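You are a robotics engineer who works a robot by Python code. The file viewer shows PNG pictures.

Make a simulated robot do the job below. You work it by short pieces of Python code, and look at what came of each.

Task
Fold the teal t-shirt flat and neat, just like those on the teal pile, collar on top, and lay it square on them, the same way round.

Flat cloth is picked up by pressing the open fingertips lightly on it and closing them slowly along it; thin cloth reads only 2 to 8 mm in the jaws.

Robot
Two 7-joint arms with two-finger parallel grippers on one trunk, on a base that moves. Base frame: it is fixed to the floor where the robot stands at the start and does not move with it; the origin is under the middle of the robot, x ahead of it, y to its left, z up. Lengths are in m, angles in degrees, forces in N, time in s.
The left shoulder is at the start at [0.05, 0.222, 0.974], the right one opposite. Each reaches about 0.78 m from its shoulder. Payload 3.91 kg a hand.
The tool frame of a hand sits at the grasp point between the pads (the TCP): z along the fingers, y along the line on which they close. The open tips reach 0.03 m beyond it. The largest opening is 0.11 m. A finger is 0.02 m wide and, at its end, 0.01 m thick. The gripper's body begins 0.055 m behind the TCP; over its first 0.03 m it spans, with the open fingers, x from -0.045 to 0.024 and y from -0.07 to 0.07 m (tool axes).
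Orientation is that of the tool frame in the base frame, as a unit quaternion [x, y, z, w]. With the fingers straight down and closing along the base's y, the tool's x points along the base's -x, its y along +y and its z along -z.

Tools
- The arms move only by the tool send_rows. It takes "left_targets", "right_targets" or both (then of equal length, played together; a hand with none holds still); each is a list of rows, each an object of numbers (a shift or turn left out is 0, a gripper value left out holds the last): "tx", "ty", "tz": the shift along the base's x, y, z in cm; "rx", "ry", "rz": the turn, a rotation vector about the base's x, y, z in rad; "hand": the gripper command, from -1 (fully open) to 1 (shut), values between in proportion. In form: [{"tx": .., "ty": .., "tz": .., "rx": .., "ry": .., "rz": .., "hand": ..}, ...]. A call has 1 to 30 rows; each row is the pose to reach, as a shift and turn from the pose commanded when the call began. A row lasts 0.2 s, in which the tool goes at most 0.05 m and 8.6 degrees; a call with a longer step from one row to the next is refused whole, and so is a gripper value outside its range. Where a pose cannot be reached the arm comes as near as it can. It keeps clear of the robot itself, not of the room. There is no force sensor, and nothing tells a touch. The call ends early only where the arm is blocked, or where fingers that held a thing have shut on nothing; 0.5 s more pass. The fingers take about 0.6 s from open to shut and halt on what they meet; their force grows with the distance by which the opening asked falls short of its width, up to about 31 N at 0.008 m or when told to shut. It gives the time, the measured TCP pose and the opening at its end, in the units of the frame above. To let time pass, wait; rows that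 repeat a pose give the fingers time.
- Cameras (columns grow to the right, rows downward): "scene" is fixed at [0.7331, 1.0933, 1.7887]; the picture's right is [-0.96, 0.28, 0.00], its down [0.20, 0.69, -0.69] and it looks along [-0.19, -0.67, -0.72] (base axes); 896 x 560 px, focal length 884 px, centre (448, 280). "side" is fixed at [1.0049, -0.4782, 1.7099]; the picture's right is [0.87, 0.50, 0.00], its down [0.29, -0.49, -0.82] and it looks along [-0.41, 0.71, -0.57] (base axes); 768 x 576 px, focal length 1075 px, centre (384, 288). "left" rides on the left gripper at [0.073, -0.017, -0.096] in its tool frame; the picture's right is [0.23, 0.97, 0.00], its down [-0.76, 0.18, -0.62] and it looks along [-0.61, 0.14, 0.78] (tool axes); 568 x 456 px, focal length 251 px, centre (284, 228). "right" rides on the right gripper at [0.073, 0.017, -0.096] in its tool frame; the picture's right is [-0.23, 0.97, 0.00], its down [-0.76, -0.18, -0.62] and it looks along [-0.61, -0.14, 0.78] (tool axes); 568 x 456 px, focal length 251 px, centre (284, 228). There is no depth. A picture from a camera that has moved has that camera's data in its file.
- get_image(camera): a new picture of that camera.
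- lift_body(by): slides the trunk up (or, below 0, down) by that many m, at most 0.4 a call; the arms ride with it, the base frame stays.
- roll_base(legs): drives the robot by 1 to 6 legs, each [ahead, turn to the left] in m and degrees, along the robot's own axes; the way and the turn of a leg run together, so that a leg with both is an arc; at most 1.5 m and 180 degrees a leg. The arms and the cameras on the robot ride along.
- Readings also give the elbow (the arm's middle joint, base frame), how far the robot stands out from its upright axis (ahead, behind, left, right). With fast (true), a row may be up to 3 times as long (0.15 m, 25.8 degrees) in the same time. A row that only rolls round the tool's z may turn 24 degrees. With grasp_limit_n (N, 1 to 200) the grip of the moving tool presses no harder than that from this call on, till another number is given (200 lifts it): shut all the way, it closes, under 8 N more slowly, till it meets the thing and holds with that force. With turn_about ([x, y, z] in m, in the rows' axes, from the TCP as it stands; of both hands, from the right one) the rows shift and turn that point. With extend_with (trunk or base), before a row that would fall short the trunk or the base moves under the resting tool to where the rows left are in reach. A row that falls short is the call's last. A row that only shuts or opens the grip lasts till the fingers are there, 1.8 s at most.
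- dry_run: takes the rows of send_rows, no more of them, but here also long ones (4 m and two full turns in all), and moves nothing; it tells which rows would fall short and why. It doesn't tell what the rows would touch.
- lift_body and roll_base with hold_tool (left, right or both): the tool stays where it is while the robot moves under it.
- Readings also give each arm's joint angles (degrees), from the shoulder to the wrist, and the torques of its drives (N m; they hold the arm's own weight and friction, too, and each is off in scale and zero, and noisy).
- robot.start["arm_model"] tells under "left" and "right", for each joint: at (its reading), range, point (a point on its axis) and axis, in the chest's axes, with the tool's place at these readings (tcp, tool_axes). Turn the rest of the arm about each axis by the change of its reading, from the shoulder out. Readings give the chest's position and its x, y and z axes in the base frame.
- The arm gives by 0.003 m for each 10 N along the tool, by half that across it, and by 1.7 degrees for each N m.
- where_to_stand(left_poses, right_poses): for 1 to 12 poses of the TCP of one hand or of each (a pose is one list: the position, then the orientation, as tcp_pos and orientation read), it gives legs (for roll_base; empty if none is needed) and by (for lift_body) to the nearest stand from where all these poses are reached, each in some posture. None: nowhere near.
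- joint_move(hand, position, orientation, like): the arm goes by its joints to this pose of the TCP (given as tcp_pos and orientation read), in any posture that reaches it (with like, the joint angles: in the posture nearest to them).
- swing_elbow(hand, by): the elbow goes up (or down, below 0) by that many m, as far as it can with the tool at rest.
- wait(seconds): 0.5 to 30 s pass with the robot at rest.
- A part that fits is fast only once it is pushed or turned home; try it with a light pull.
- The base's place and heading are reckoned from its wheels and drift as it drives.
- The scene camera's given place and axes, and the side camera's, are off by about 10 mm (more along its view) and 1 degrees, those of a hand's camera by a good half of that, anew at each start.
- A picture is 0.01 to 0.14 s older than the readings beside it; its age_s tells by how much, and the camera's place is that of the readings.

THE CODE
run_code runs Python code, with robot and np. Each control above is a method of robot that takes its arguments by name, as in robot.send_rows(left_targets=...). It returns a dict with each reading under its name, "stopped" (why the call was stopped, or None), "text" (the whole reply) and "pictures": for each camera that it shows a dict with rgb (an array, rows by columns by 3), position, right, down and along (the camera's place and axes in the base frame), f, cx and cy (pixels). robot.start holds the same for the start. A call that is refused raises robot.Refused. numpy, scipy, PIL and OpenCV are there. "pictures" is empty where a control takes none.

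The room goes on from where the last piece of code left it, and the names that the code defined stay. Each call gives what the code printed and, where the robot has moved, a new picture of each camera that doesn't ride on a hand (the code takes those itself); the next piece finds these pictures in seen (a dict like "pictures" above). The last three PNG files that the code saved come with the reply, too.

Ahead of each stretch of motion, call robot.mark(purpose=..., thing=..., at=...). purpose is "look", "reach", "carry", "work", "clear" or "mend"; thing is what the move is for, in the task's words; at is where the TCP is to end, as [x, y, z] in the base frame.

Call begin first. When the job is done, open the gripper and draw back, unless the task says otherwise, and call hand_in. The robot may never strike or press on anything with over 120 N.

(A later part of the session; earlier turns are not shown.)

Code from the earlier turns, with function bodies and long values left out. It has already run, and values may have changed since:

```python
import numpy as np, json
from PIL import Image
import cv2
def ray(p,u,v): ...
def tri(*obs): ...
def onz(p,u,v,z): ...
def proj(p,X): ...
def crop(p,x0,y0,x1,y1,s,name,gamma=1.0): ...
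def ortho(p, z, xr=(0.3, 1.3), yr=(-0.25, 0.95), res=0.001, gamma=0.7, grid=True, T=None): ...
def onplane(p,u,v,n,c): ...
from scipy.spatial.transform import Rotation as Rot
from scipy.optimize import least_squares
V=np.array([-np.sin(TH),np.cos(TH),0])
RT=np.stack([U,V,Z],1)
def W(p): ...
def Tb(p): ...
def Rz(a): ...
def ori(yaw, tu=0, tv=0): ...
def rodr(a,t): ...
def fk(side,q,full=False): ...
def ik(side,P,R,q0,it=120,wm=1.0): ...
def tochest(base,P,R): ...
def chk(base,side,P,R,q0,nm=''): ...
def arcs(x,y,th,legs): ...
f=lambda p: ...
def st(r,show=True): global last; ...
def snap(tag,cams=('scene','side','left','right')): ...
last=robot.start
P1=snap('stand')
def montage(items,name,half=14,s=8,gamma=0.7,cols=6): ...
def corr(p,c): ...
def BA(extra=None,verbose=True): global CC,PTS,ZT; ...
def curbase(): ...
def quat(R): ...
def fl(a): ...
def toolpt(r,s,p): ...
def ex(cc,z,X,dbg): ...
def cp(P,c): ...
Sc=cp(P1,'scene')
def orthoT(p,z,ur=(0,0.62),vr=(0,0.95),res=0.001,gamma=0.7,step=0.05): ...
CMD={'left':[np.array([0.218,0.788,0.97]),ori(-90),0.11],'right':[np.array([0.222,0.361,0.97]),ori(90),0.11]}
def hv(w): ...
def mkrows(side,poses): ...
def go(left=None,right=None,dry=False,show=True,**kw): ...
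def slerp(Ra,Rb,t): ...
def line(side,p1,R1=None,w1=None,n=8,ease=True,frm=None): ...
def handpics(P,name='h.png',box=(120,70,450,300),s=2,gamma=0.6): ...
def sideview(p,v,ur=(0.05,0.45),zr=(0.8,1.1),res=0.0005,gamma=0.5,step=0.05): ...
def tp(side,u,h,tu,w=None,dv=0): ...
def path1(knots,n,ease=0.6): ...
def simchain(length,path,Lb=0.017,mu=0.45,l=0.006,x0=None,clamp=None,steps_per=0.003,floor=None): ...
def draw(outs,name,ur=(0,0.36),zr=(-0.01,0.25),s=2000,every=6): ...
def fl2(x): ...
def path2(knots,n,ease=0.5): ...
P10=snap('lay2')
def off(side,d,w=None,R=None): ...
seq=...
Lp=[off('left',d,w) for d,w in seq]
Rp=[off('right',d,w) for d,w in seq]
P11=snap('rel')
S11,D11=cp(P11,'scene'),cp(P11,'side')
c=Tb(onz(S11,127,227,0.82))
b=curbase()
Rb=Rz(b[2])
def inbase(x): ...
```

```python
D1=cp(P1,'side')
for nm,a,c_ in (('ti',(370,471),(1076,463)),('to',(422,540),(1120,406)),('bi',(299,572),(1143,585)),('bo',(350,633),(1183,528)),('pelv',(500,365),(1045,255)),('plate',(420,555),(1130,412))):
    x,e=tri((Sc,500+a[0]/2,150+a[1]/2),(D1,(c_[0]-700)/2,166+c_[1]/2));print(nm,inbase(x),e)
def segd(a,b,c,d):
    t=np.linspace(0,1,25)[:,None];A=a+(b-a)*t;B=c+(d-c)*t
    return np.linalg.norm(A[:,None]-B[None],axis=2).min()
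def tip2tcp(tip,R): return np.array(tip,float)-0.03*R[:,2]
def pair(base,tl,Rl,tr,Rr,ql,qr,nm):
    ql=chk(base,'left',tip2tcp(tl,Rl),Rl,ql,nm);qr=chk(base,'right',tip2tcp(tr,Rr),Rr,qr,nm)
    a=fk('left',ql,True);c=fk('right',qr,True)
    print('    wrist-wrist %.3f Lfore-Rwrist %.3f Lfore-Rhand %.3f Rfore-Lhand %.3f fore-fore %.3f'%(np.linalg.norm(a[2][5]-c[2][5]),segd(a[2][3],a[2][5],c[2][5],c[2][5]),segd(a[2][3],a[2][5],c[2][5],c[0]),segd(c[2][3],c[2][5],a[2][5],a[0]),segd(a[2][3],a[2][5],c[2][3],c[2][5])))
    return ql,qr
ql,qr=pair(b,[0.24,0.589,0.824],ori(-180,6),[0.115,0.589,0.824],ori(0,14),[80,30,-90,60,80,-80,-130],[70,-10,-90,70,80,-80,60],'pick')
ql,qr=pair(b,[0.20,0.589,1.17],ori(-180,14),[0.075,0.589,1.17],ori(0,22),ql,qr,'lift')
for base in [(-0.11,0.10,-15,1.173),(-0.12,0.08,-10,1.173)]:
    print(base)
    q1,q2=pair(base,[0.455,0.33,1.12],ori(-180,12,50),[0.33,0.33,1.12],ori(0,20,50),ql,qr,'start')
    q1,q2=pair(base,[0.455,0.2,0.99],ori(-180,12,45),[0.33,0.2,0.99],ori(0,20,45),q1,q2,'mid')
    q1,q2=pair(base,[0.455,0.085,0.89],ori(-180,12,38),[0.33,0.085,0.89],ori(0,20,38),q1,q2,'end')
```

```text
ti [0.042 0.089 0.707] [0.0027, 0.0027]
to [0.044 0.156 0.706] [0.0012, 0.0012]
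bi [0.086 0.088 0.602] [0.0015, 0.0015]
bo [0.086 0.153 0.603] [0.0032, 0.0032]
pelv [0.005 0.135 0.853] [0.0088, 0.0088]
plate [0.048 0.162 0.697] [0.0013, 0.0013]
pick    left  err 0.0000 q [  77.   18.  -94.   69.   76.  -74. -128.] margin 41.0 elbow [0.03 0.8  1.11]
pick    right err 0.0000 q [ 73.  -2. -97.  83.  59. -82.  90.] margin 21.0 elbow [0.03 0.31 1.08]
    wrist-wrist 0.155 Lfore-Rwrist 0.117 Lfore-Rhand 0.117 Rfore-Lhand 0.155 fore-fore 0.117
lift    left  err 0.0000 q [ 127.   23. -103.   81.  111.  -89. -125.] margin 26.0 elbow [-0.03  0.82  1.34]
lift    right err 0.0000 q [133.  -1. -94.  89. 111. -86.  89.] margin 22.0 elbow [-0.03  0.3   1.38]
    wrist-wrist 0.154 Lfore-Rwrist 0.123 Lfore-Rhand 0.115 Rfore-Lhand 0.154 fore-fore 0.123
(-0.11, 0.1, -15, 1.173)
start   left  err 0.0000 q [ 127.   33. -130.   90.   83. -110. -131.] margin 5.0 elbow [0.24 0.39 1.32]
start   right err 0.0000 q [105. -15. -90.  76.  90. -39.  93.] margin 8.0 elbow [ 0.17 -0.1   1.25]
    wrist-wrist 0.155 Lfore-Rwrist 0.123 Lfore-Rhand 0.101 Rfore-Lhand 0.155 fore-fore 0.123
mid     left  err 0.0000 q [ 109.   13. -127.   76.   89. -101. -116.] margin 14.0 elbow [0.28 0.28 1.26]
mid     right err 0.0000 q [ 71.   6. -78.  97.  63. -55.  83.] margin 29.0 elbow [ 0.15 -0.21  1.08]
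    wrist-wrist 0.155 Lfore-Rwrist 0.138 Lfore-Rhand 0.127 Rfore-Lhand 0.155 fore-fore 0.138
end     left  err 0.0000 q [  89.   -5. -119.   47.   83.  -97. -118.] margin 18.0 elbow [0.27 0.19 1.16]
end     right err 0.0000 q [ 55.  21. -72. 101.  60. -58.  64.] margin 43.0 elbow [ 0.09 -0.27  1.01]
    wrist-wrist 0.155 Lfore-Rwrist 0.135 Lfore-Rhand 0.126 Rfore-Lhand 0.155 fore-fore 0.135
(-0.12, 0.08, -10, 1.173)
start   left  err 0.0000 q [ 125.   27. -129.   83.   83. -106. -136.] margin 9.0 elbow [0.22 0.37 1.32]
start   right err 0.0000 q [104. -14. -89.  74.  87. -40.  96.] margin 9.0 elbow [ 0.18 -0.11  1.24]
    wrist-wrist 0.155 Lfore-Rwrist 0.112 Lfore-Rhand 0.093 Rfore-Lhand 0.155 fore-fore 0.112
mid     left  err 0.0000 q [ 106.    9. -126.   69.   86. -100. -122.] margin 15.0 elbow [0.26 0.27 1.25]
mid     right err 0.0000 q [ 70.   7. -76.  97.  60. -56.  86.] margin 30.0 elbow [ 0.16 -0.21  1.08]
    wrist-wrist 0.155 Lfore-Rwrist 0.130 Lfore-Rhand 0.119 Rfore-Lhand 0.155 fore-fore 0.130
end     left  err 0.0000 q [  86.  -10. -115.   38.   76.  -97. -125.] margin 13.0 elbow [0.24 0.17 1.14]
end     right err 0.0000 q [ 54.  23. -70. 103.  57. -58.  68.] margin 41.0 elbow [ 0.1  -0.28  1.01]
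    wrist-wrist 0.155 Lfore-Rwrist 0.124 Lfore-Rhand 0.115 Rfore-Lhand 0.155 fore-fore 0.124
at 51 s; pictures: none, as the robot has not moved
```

```python
print(robot.dry_run(left_targets=[dict(tx=0.0)],right_targets=[dict(tx=0.0)])['text'])
print(robot.dry_run(left_targets=[dict(tz=1.0)],right_targets=[dict(tz=1.0)])['text'])
def sync(s):
    CMD[s]=[Tb(last[s+'_tcp_pos']),RT.T@Rot.from_quat(last[s+'_orientation']).as_matrix(),CMD[s][2]]
OLD={s:list(CMD[s]) for s in CMD}
sync('left');sync('right')
def bez(side,ctrl,R1,w1,n,ease=0.6,rdone=1.0):
    p0,R0_,w0=CMD[side];C=[p0]+[np.array(c,float) for c in ctrl];out=[]
    from math import comb
    for i in range(1,n+1):
        t=i/n;t=(1-ease)*t+ease*(3*t*t-2*t**3);k=len(C)-1
        p=sum(comb(k,j)*t**j*(1-t)**(k-j)*C[j] for j in range(k+1));tr=min(1,t/rdone)
        out.append((p,slerp(R0_,R1,tr),None if w1 is None else w0+(w1-w0)*min(1,2*t)))
    return out
RLp=Rz(1.35)@ori(-180,7);RRp=Rz(1.35)@ori(0,14)
TL=np.array([0.2405,0.5915,0.8245]);TR=np.array([0.1155,0.5885,0.8245])
pl=tip2tcp(TL+[0,0,0.045],RLp);pr=tip2tcp(TR+[0,0,0.045],RRp)
Lp=bez('left',[[0.14,0.80,0.96],pl+[0,0.03,0.06],pl],RLp,0.064,20)
Rp=bez('right',[[0.10,0.38,0.96],pr+[0,-0.05,0.06],pr],RRp,0.064,20)
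go(Lp,Rp,dry=True)
ext=lambda P_,tip,R:P_+[(tip2tcp(tip+[0,0,-0.003],R),R,None),(tip2tcp(tip+[-0.01,0,0.15],R),R,None),(tip2tcp(tip+[-0.03,0,0.35],R),R,None)]
go(ext(Lp,TL,RLp),ext(Rp,TR,RRp),dry=True)
```

```text
every row is in reach
left hand would fall short: row 1 (row 1: joint 4 at its end (1 is at the shoulder); short by 0.008 m and 0.0 degrees; the last pose is in reach with the trunk moved by 0.05 m; with extend_with the robot looks for a place from which the rows are in reach)
right hand would fall short: row 1 (row 1: joint 4 at its end (1 is at the shoulder); short by 0.008 m and 0.0 degrees; the last pose is in reach with the trunk moved by 0.05 m; with extend_with the robot looks for a place from which the rows are in reach)
every row is in reach
every row is in reach
at 51 s; pictures: scene, side
```

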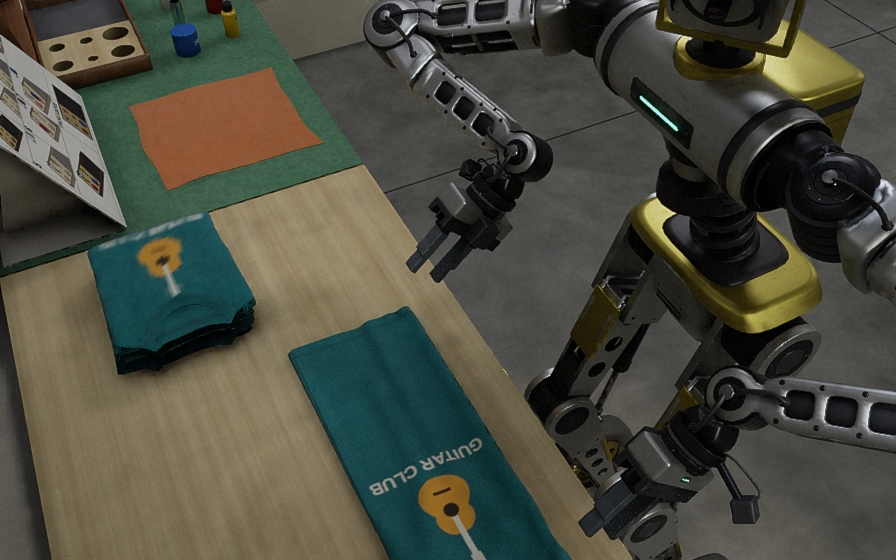

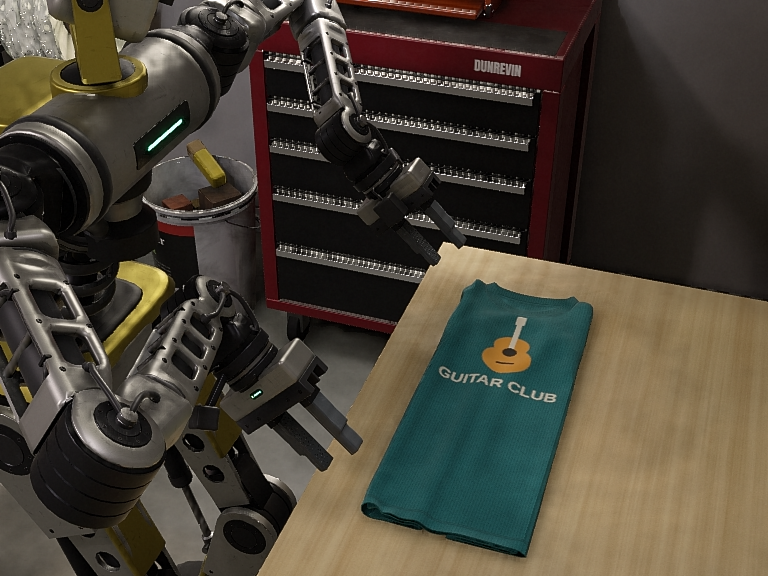

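```python
robot.mark(purpose='reach',thing='teal t-shirt (middle line of the folded strip)',at=fl(W(tip2tcp(TL,RLp))))
go(Lp,Rp)
P12=snap('pre2');handpics(P12,box=(0,0,568,320),s=1.3)
Image.fromarray(np.vstack([orthoT(cp(P12,c),0.83,(0.03,0.35),(0.3,0.9),0.0007) for c in ('left','right')])).save('b.png')
```

```text
t 55.1 stopped None
left uvz [0.2362 0.5909 0.8988] z_ax [ 0.118  0.001 -0.993] x_ax [0.993 0.021 0.118] open 0.0644 
   q [85.6, 20.2, -99.8, 73.7, 83.4, -74.0, -124.1] tau [14.68, 0.68, 5.89, 0.09, -0.22, 0.27, -0.03] elbow [0.03 0.8  1.15]
right uvz [0.1081 0.5886 0.8986] z_ax [ 0.243  0.008 -0.97 ] x_ax [-0.97  -0.027 -0.244] open 0.0644 
   q [64.3, -1.7, -79.6, 87.1, 49.3, -96.9, 81.3] tau [11.82, -2.76, 4.69, 2.89, -0.07, 0.09, -0.05] elbow [0.02 0.3  1.05]
base [0.1597, 0.3173, 10.8] [-0.2985  0.494 ] chest [0.1555, 0.3173, 1.1732] [0.63, 0.29, 0.37, 0.29]
left meas-cmd mm [-0.6 -0.5 -0.5]
right meas-cmd mm [-0.1  0.3 -0. ]
at 55 s; pictures: scene, side, h.png, b.png
```

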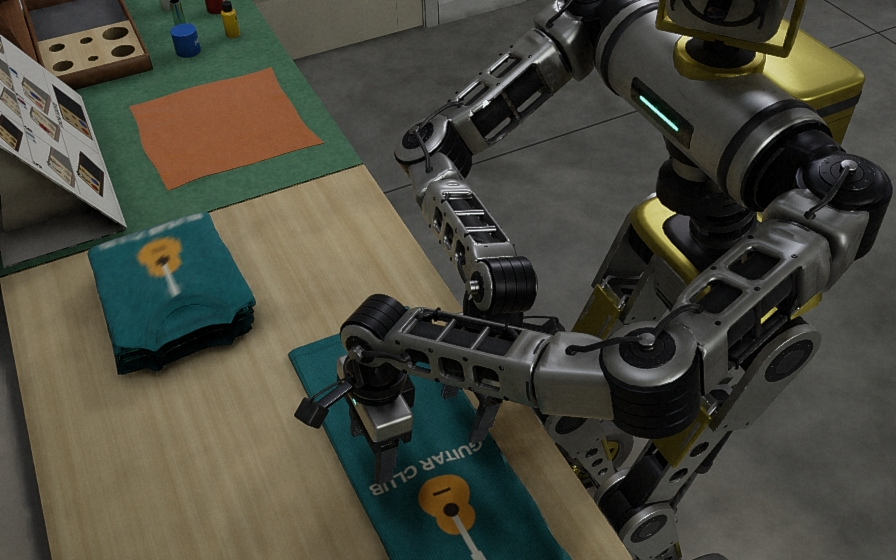

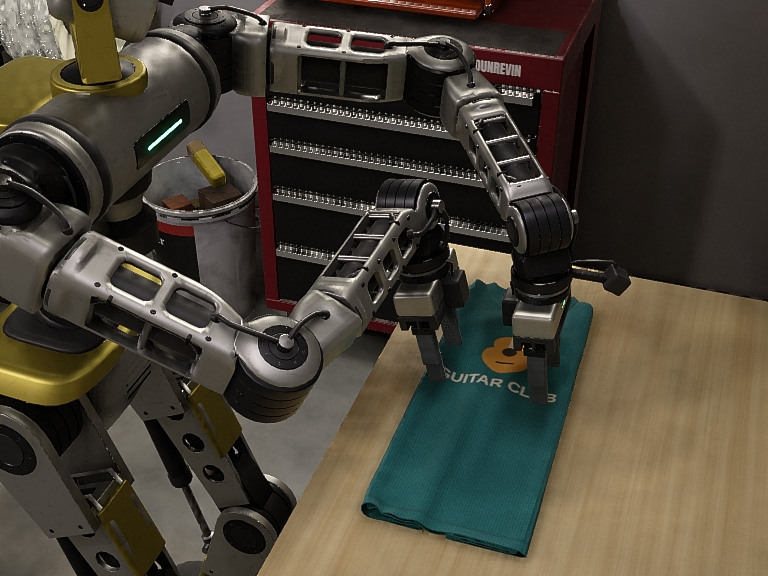

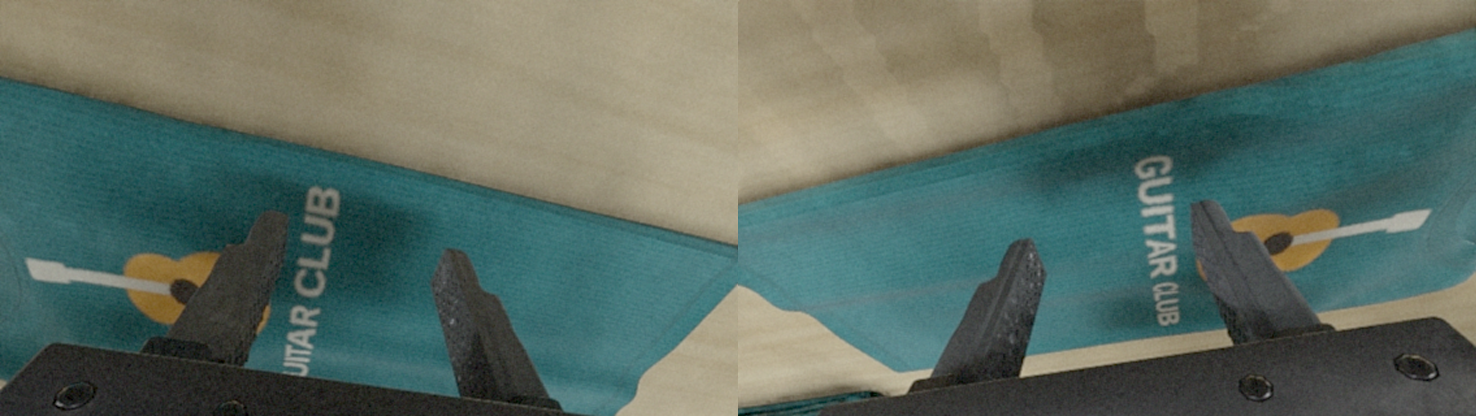

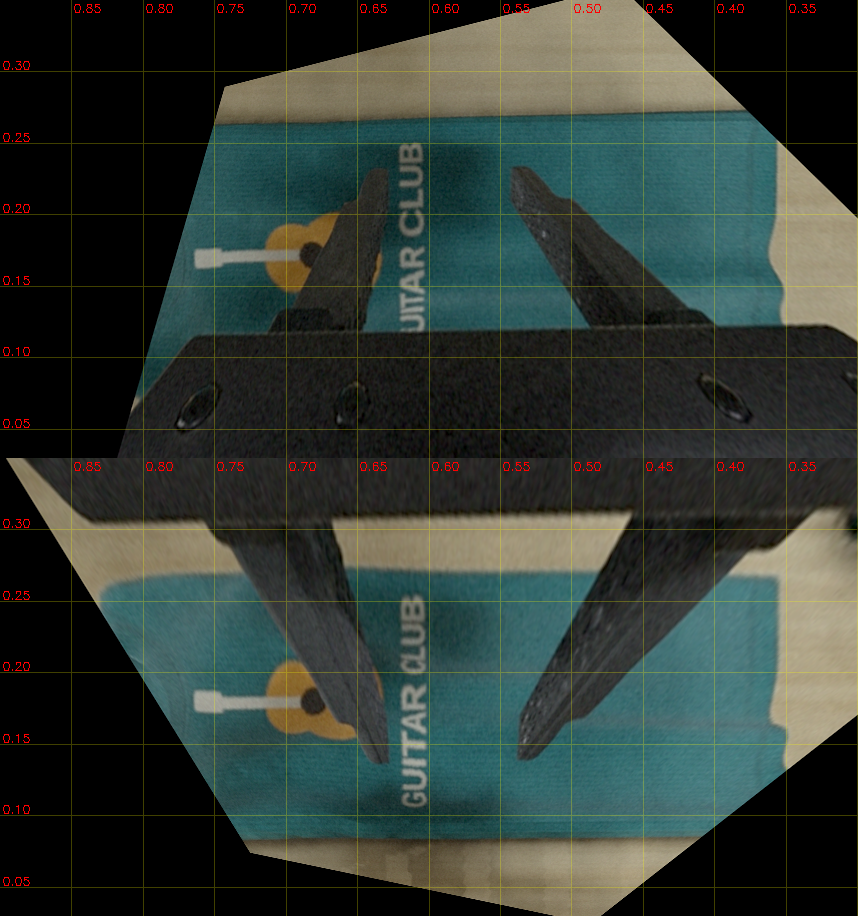

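```python
TL=np.array([0.2385,0.594,0.8228]);TR=np.array([0.114,0.591,0.824])
go(line('left',tip2tcp(TL,RLp),n=5),line('right',tip2tcp(TR,RRp),n=5))
P13=snap('press2');handpics(P13,box=(100,50,470,300),s=2)
```

```text
t 56.9 stopped None
left uvz [0.2348 0.5928 0.8549] z_ax [ 0.126  0.002 -0.992] x_ax [0.992 0.023 0.126] open 0.0634 
   q [80.8, 19.3, -101.0, 71.1, 80.0, -69.7, -124.2] tau [11.15, 0.72, 4.07, 0.56, 0.02, 0.16, -0.02] elbow [0.03 0.8  1.12]
right uvz [0.1064 0.5907 0.8555] z_ax [ 0.247  0.007 -0.969] x_ax [-0.969 -0.027 -0.247] open 0.0644 
   q [60.3, -2.0, -82.6, 83.6, 45.4, -92.0, 80.7] tau [10.34, -3.24, 3.31, 2.44, 0.3, 0.15, -0.05] elbow [0.01 0.31 1.03]
base [0.1597, 0.3173, 10.8] [-0.2985  0.494 ] chest [0.1549, 0.3169, 1.1733] [0.62, 0.29, 0.37, 0.29]
left meas-cmd mm [-0.  -1.1  2.3]
right meas-cmd mm [-0.3 -0.1  2.4]
at 57 s; pictures: scene, side, h.png
```

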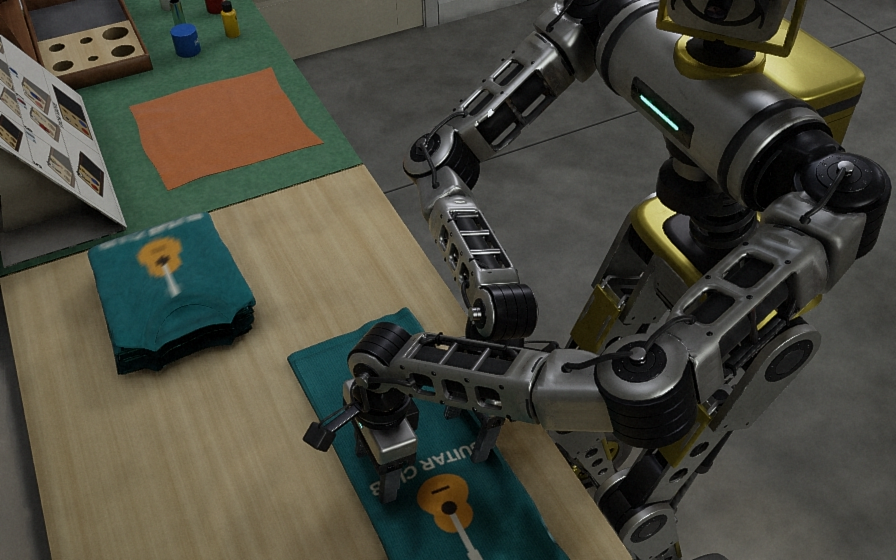

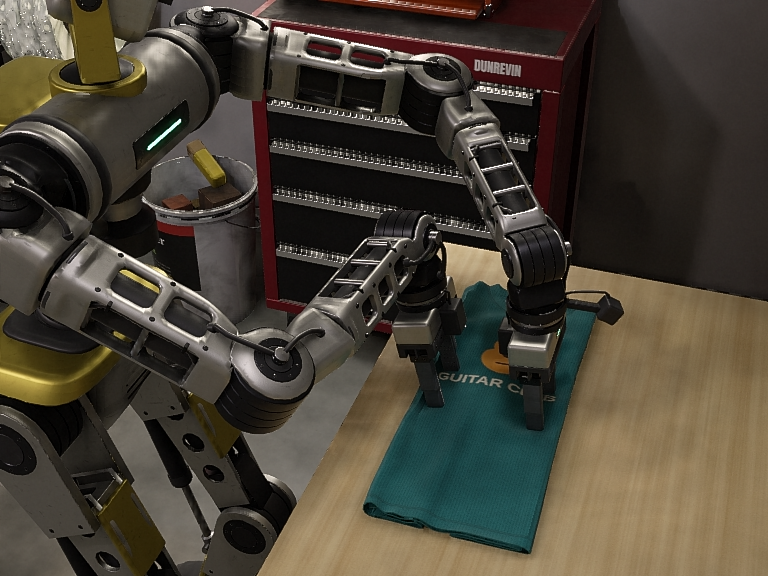

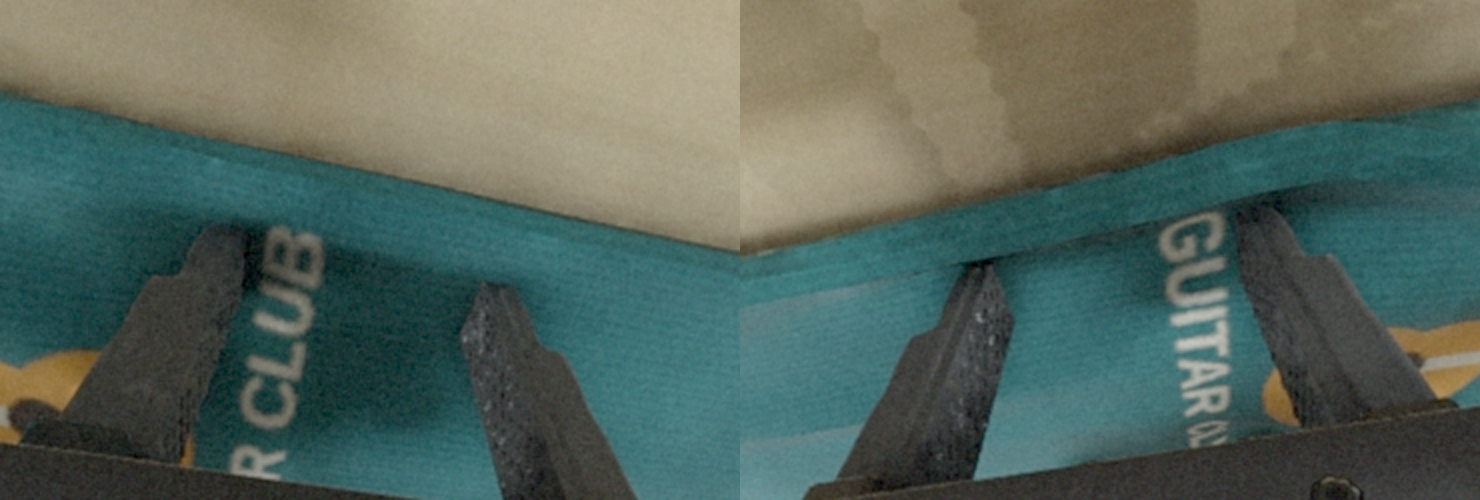

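```python
ws=[0.058,0.051,0.044,0.037,0.03,0.023,0.016,0.008,0.0]
go([off('left',[0,0,-0.001],w) for w in ws],[off('right',[0,0,-0.001],w) for w in ws])
P14=snap('closed2');handpics(P14,box=(100,50,470,300),s=2)
crop(P14['side'],350,260,630,576,3.2,'a.png',0.5)
```

```text
t 65.2 stopped None
left uvz [0.2353 0.5932 0.8548] z_ax [ 0.121  0.009 -0.993] x_ax [0.992 0.02  0.121] open 0.0086 
   q [80.8, 18.9, -100.9, 70.3, 80.3, -70.3, -124.8] tau [10.48, -0.34, 4.12, 0.45, 0.04, 0.36, -0.06] elbow [0.03 0.8  1.12]
right uvz [0.1063 0.5911 0.8556] z_ax [ 0.242  0.007 -0.97 ] x_ax [-0.97  -0.023 -0.242] open 0.0076 
   q [60.2, -2.1, -82.4, 83.4, 45.5, -92.0, 80.7] tau [9.82, -2.76, 3.02, 2.5, 0.27, 0.17, -0.05] elbow [0.01 0.31 1.03]
base [0.1597, 0.3173, 10.8] [-0.2985  0.494 ] chest [0.1547, 0.3169, 1.1732] [0.62, 0.29, 0.37, 0.29]
left meas-cmd mm [ 0.5 -0.7  3.2]
right meas-cmd mm [-0.4  0.3  3.5]
at 65 s; pictures: scene, side, h.png, a.png
```

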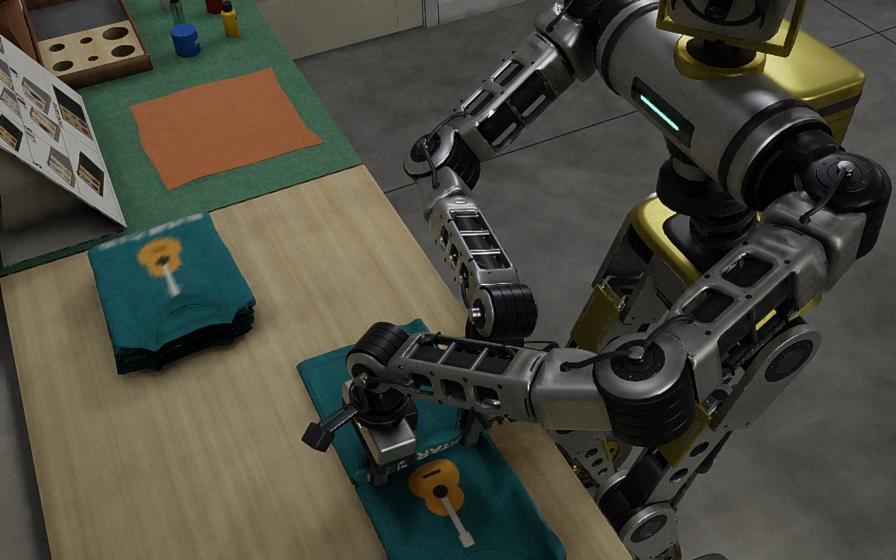

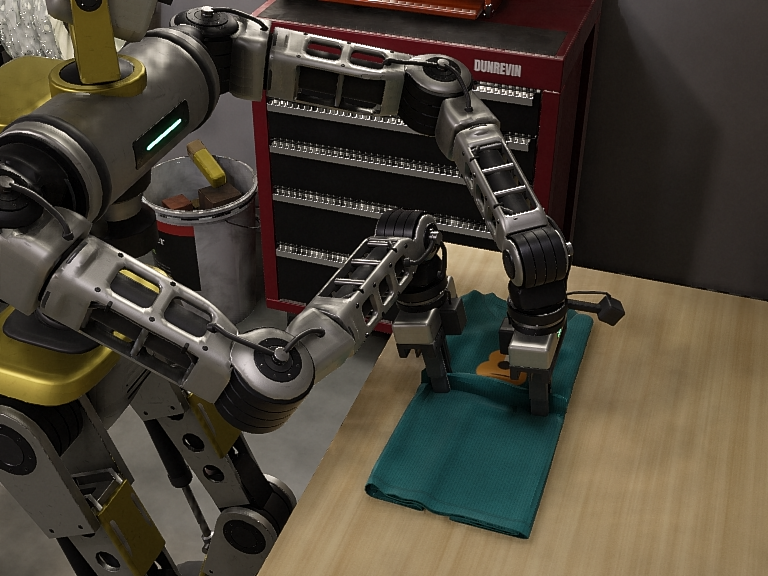

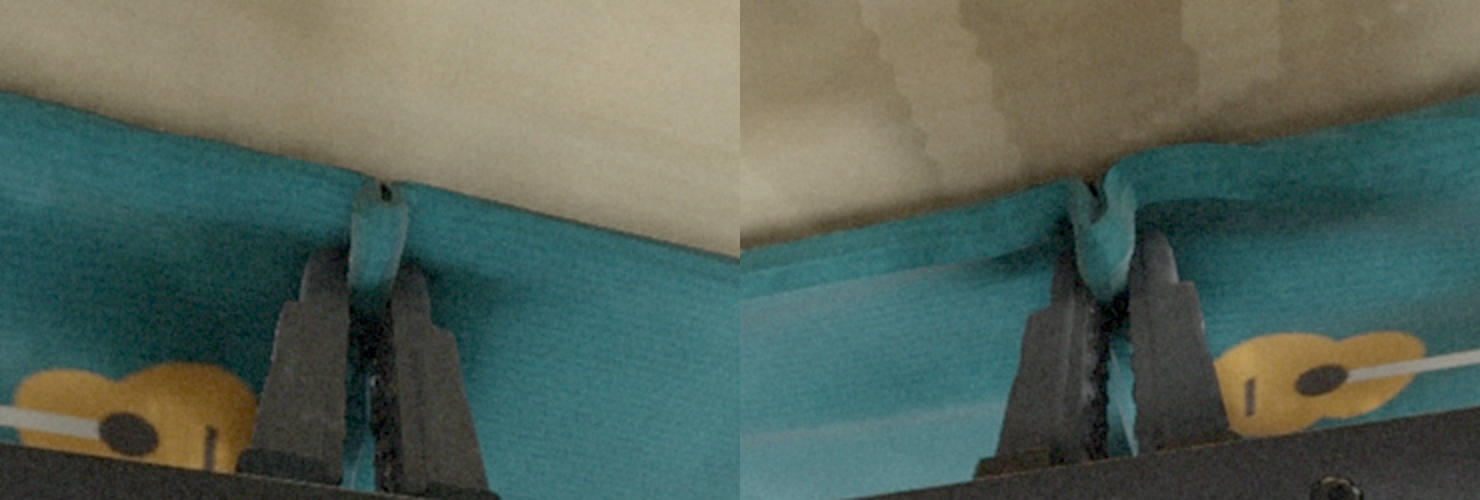

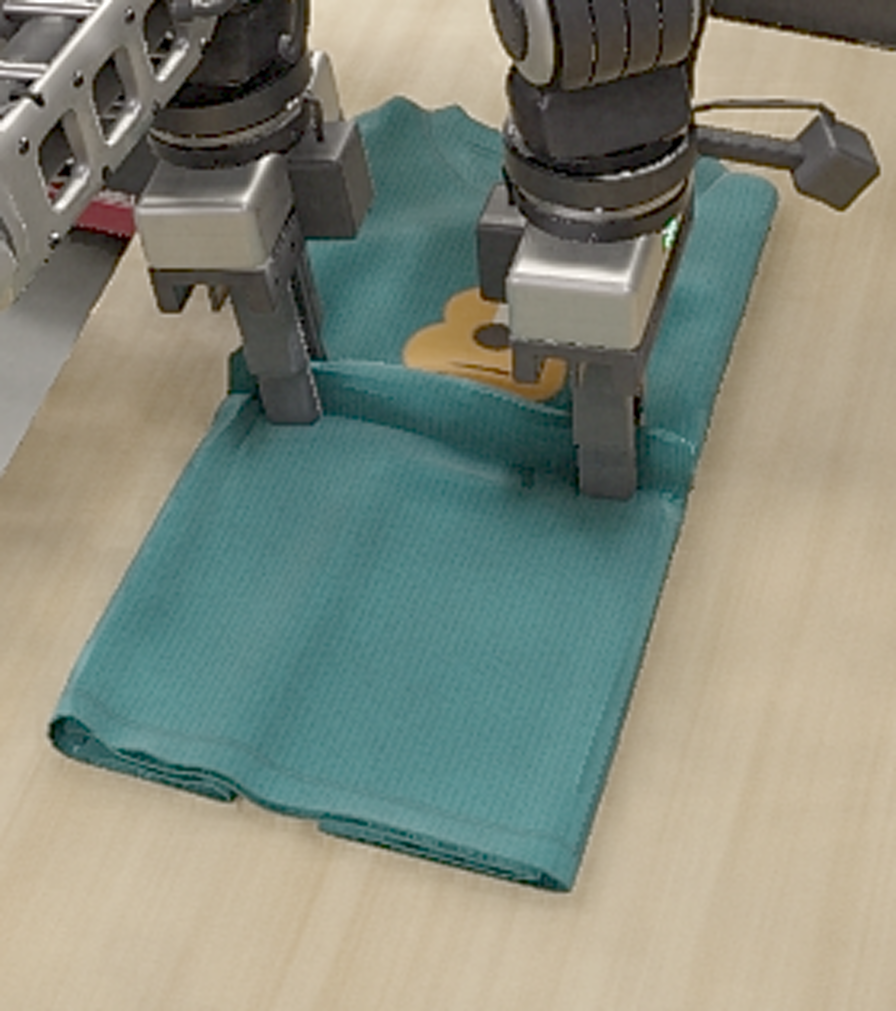

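```python
robot.mark(purpose='work',thing='teal t-shirt (fold in half)',at=fl(W([0.22,0.62,1.18])))
d=np.array([-0.004,0.02,0.17])
go(line('left',CMD['left'][0]+d,n=11),line('right',CMD['right'][0]+d,n=11))
P15=snap('lift2');handpics(P15,box=(0,0,568,320),s=1.3)
crop(P15['side'],380,230,640,530,3.2,'a.png',0.5)
```

```text
t 67.8 stopped None
left uvz [0.2309 0.6135 1.0217] z_ax [ 0.117  0.007 -0.993] x_ax [0.993 0.02  0.117] open 0.0083 
   q [97.6, 25.4, -94.9, 79.2, 91.4, -86.0, -125.6] tau [14.06, 0.61, 6.67, -0.96, -0.18, 0.11, -0.09] elbow [0.02 0.83 1.21]
right uvz [0.1021 0.6113 1.0226] z_ax [ 0.239  0.005 -0.971] x_ax [-0.971 -0.023 -0.239] open 0.0073 
   q [85.2, -6.1, -78.9, 85.5, 70.2, -100.7, 87.1] tau [12.8, -1.09, 5.55, 0.84, -0.07, 0.01, -0.08] elbow [0.04 0.33 1.15]
base [0.1597, 0.3173, 10.8] [-0.2985  0.494 ] chest [0.1556, 0.3173, 1.1741] [0.62, 0.29, 0.4, 0.29]
left meas-cmd mm [ 0.1 -0.4  0.1]
right meas-cmd mm [-0.6  0.5  0.5]
at 68 s; pictures: scene, side, h.png, a.png
```

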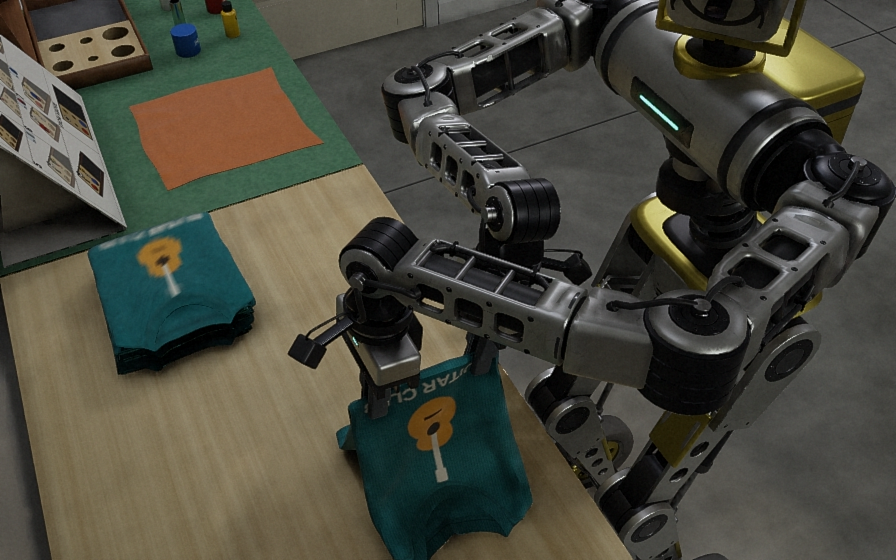

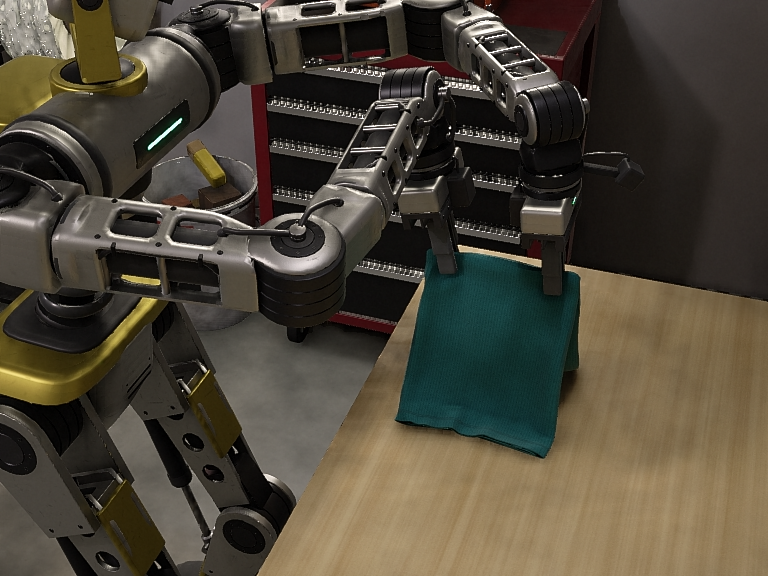

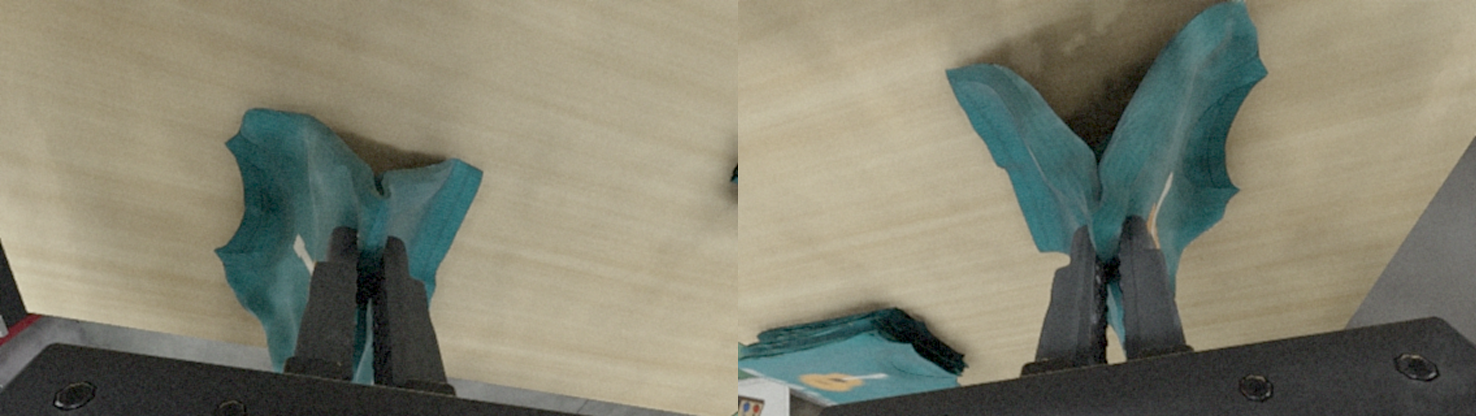

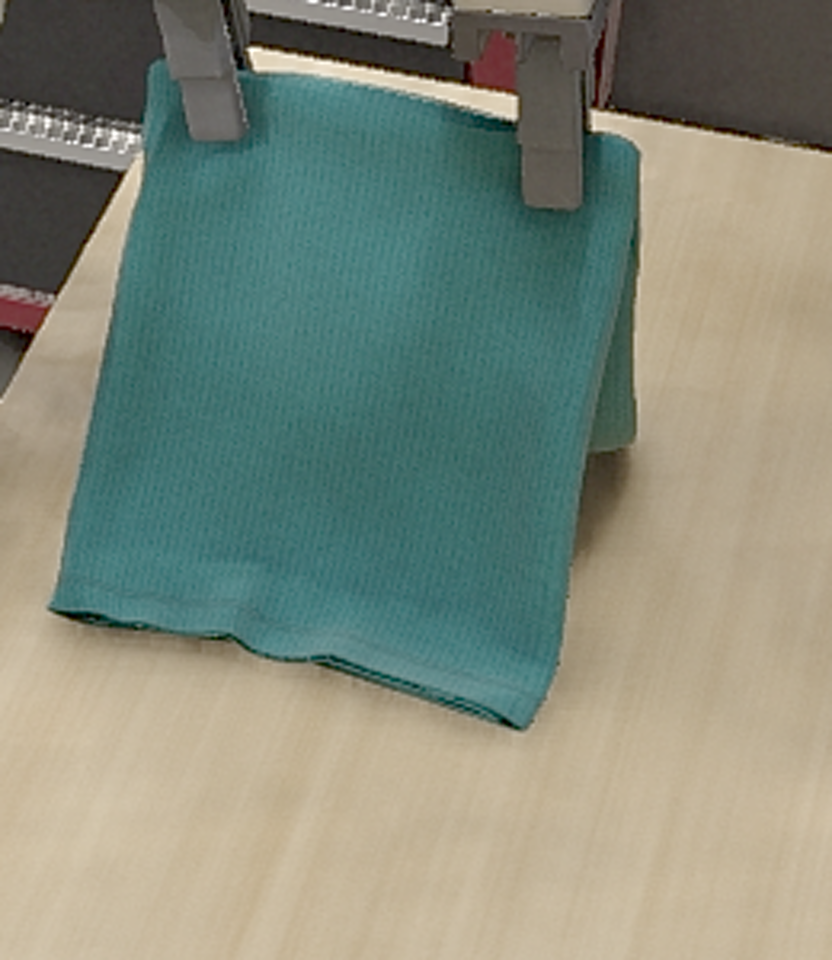

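```python
d=np.array([-0.015,0.0,0.15])
Lp,Rp=line('left',CMD['left'][0]+d,n=11),line('right',CMD['right'][0]+d,n=11)
r=robot.dry_run(left_targets=mkrows('left',Lp),right_targets=mkrows('right',Rp));print(r['text'])
if 'every row' in r['text']:
    go(Lp,Rp)
    P16=snap('lift3');handpics(P16,box=(100,30,470,300),s=2)
    crop(P16['side'],380,100,640,400,3.2,'a.png',0.5);crop(P16['scene'],300,260,600,560,3.2,'b.png',0.5)
```

```text
every row is in reach
t 71.1 stopped None
left uvz [0.216  0.6133 1.1719] z_ax [ 0.117  0.007 -0.993] x_ax [0.993 0.02  0.117] open 0.0083 
   q [111.4, 22.6, -87.8, 72.0, 100.4, -101.8, -128.6] tau [13.54, -0.06, 5.85, -1.47, -0.18, 0.07, -0.14] elbow [0.01 0.82 1.28]
right uvz [0.0876 0.6107 1.1726] z_ax [ 0.238  0.008 -0.971] x_ax [-0.971 -0.023 -0.238] open 0.0073 
   q [113.4, -6.5, -80.1, 77.3, 97.5, -100.3, 84.6] tau [12.12, 2.51, 4.6, -2.17, -0.11, -0.01, -0.07] elbow [0.02 0.33 1.29]
base [0.1597, 0.3173, 10.8] [-0.2985  0.494 ] chest [0.1556, 0.3173, 1.1732] [0.61, 0.29, 0.38, 0.29]
left meas-cmd mm [ 0.2 -0.6  0.3]
right meas-cmd mm [-0.1 -0.1  0.5]
at 71 s; pictures: scene, side, h.png, a.png, b.png
```

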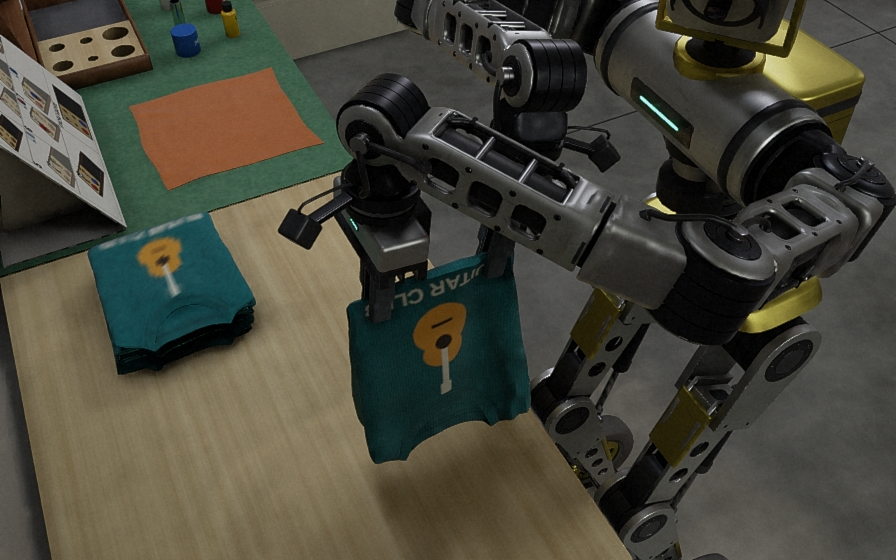

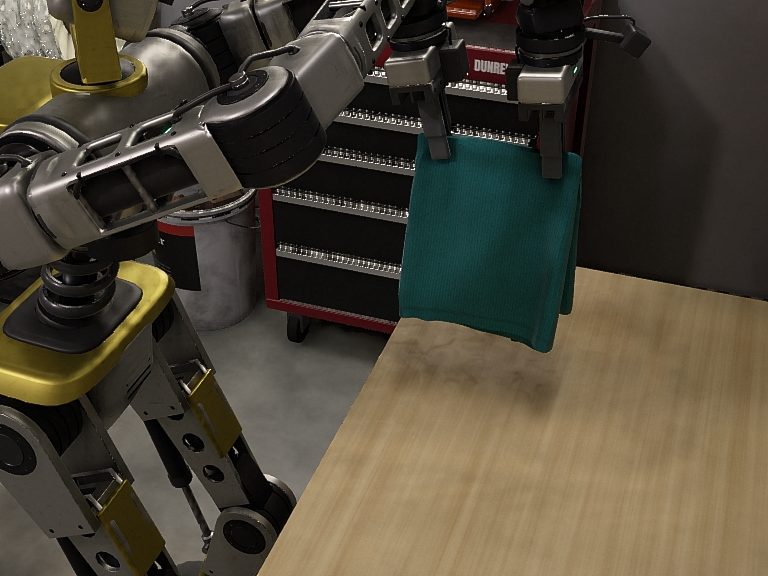

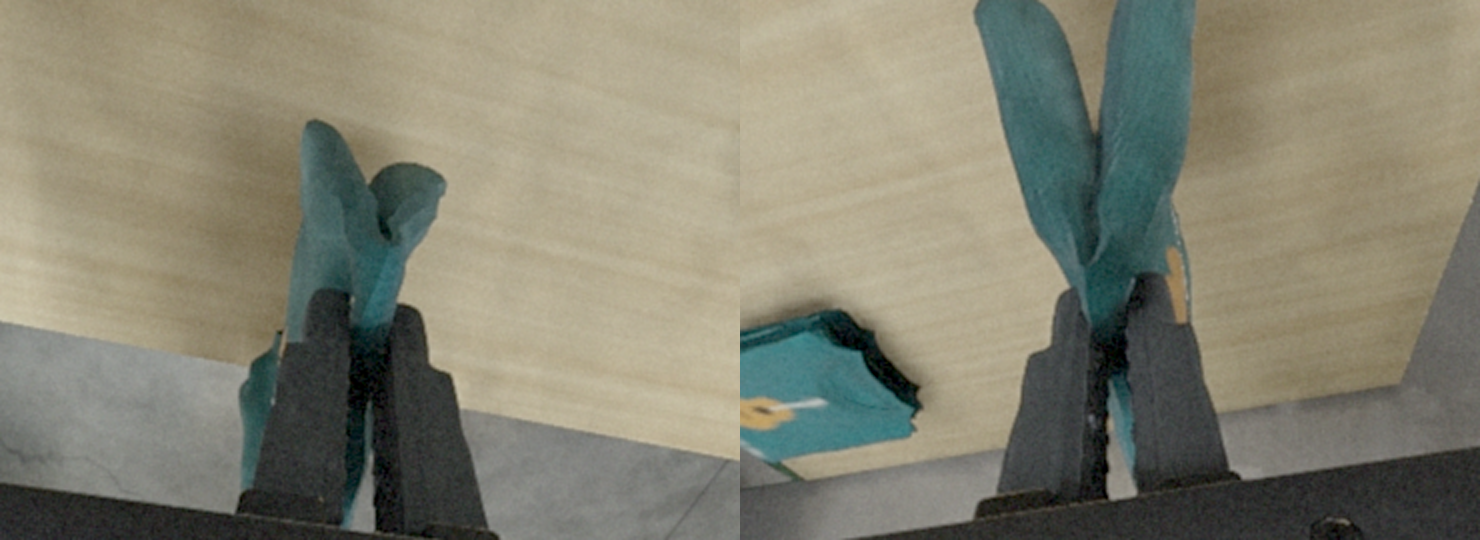

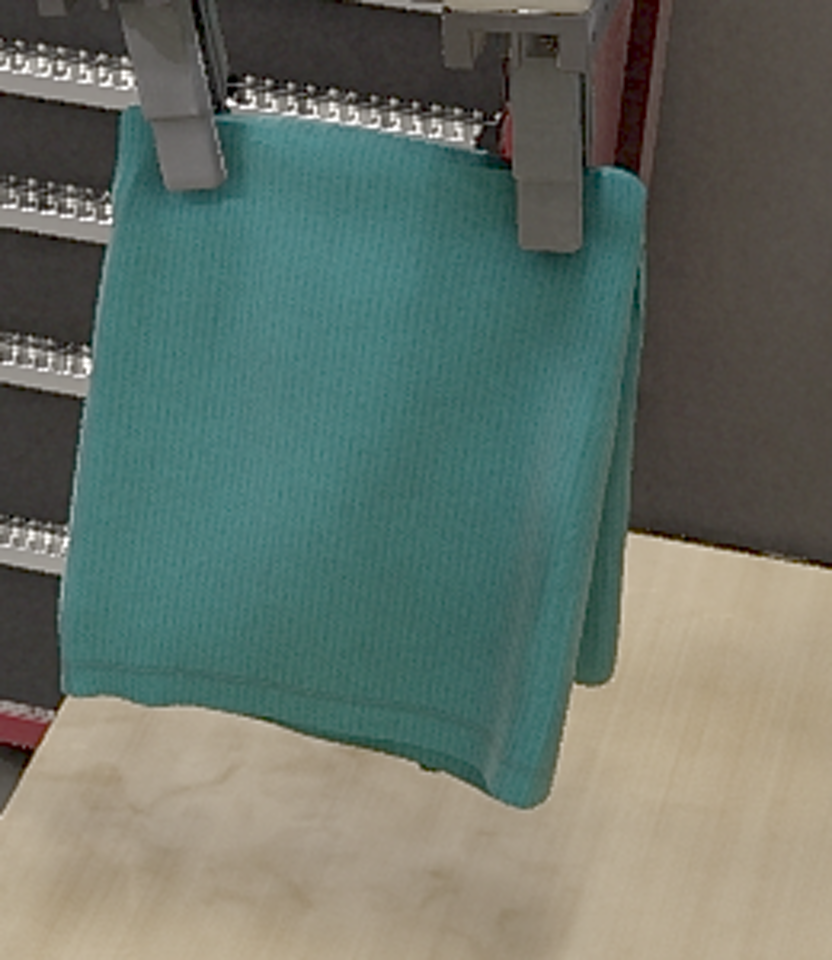

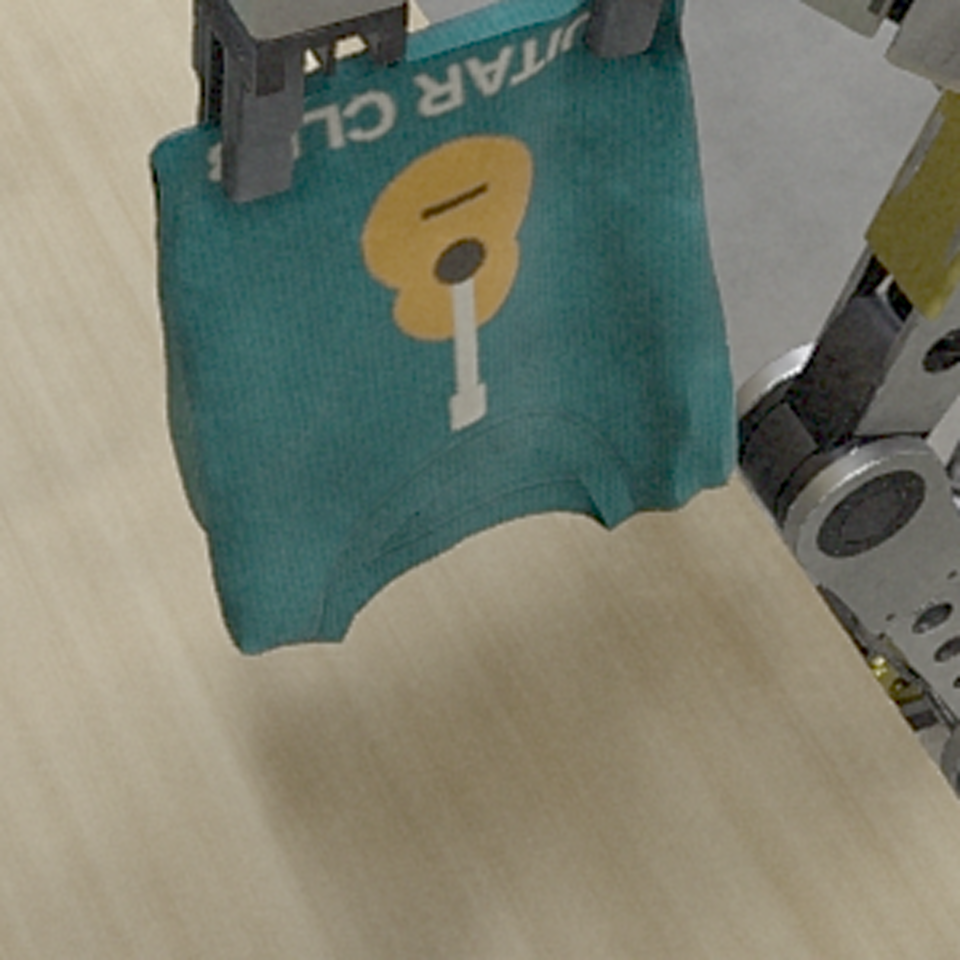

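```python
x0,y0,th0=last['robot x, y, heading'];t0=Tb([x0,y0,0]);th0r=th0-10.2
goal=np.array([-0.105,0.11]);thg=-15;Rr=0.24
def legs_of(p): return [(0,p[0]-th0r),(p[1],0),(Rr*np.radians(thg-p[0]),thg-p[0])]
sol=least_squares(lambda p:arcs(t0[0],t0[1],th0r,legs_of(p))[:2]-goal,[-80,0.2]).x
legs=[[round(float(a),3),round(float(b_),1)] for a,b_ in legs_of(sol)];print(legs)
for f_ in np.linspace(0,1,8):
    s=arcs(t0[0],t0[1],th0r,legs[:2]+[(legs[2][0]*f_,legs[2][1]*f_)]);Rm=Rz(s[2])[:2,:2]
    print(s.round(3),'thigh u',(s[:2]+Rm@[0.025,0.18])[0].round(3),'hip u',(s[:2]+Rm@[-0.05,0.2])[0].round(3),'shirt far edge',(s[:2]+Rm@[0.56,0.11]).round(3))
S16,D16=cp(P16,'scene'),cp(P16,'side')
for nm,(a,b_) in dict(shF=(376,464),shN=(528,411),colF=(407,460),colN=(491,425)).items(): print(nm,Tb(onplane(S16,a,b_,V,W([0,0.635,0])@V)))
for nm,(a,b_) in dict(hemN=(400,317),hemF=(550,351),hemM=(470,327)).items(): print(nm,Tb(onplane(D16,a,b_,V,W([0,0.585,0])@V)))
```

```text
[[0.0, -85.1], [0.176, 0.0], [0.291, 69.5]]
[ -0.282   0.319 -84.5  ] thigh u -0.1 hip u -0.087 shirt far edge [-0.118 -0.228]
[ -0.274   0.278 -74.571] thigh u -0.094 hip u -0.095 shirt far edge [-0.019 -0.233]
[ -0.26    0.239 -64.643] thigh u -0.086 hip u -0.1 shirt far edge [ 0.08 -0.22]
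[ -0.239   0.203 -54.714] thigh u -0.077 hip u -0.104 shirt far edge [ 0.175 -0.19 ]
[ -0.212   0.172 -44.786] thigh u -0.067 hip u -0.106 shirt far edge [ 0.263 -0.145]
[ -0.18    0.145 -34.857] thigh u -0.057 hip u -0.107 shirt far edge [ 0.342 -0.085]
[ -0.144   0.124 -24.929] thigh u -0.045 hip u -0.105 shirt far edge [ 0.41  -0.012]
[ -0.105   0.11  -15.   ] thigh u -0.034 hip u -0.101 shirt far edge [0.464 0.071]
shF [0.2484 0.6351 0.919 ]
shN [0.0493 0.6353 0.9   ]
colF [0.2107 0.6347 0.901 ]
colN [0.1001 0.6353 0.902 ]
hemN [0.0555 0.5854 0.925 ]
hemF [0.2425 0.5853 0.922 ]
hemM [0.1438 0.5848 0.933 ]
at 71 s; pictures: none, as the robot has not moved
```

```python
robot.mark(purpose='carry',thing='teal t-shirt (to the teal pile)',at=fl(W([0.45,0.07,0.92])))
rel={s:(Rot.from_quat(last[s+'_orientation']),) for s in CMD}
r=st(robot.roll_base(legs=legs));print(r['text'][-300:])
P17=snap('atpile');handpics(P17,box=(0,0,568,320),s=1.3)
```

```text
t 83.3 stopped stopped in leg 3: the robot was blocked (the scanner: something stands in the base's way); the commanded pose is now the measured one
left uvz [3.7510e-01 2.0000e-04 1.1712e+00] z_ax [ 0.112 -0.045 -0.993] x_ax [ 0.922 -0.369  0.12 ] open 0.0083 
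   q [111.2, 22.8, -87.5, 72.4, 100.2, -101.6, -128.2] tau [13.27, 0.39, 5.77, -1.4, -0.19, 0.22, -0.05] elbow [0.26 0.27 1.28]
right uvz [0.2558 0.0482 1.1723] z_ax [ 0.222 -0.089 -0.971] x_ax [-0.9    0.364 -0.24 ] open 0.0073 
   q [113.3, -6.4, -80.0, 77.6, 97.4, -100.4, 84.8] tau [12.04, 2.81, 5.06, -1.49, -0.08, 0.07, -0.04] elbow [ 0.08 -0.18  1.29]
base [0.3733, -0.0453, -12.7] [-0.1525  0.0993] chest [0.3782, -0.0473, 1.1732] [0.61, 0.29, 0.38, 0.29]
12.7]
stands out: [0.61, 0.29, 0.38, 0.29]
chest position: [0.3782, -0.0473, 1.1732]
chest axes: [[0.976, -0.2176, -0.0001], [0.2176, 0.976, 0.0], [0.0001, 0.0, 1.0]]
stopped in leg 3: the robot was blocked (the scanner: something stands in the base's way); the commanded pose is now the measured one
at 83 s; pictures: scene, side, h.png
```

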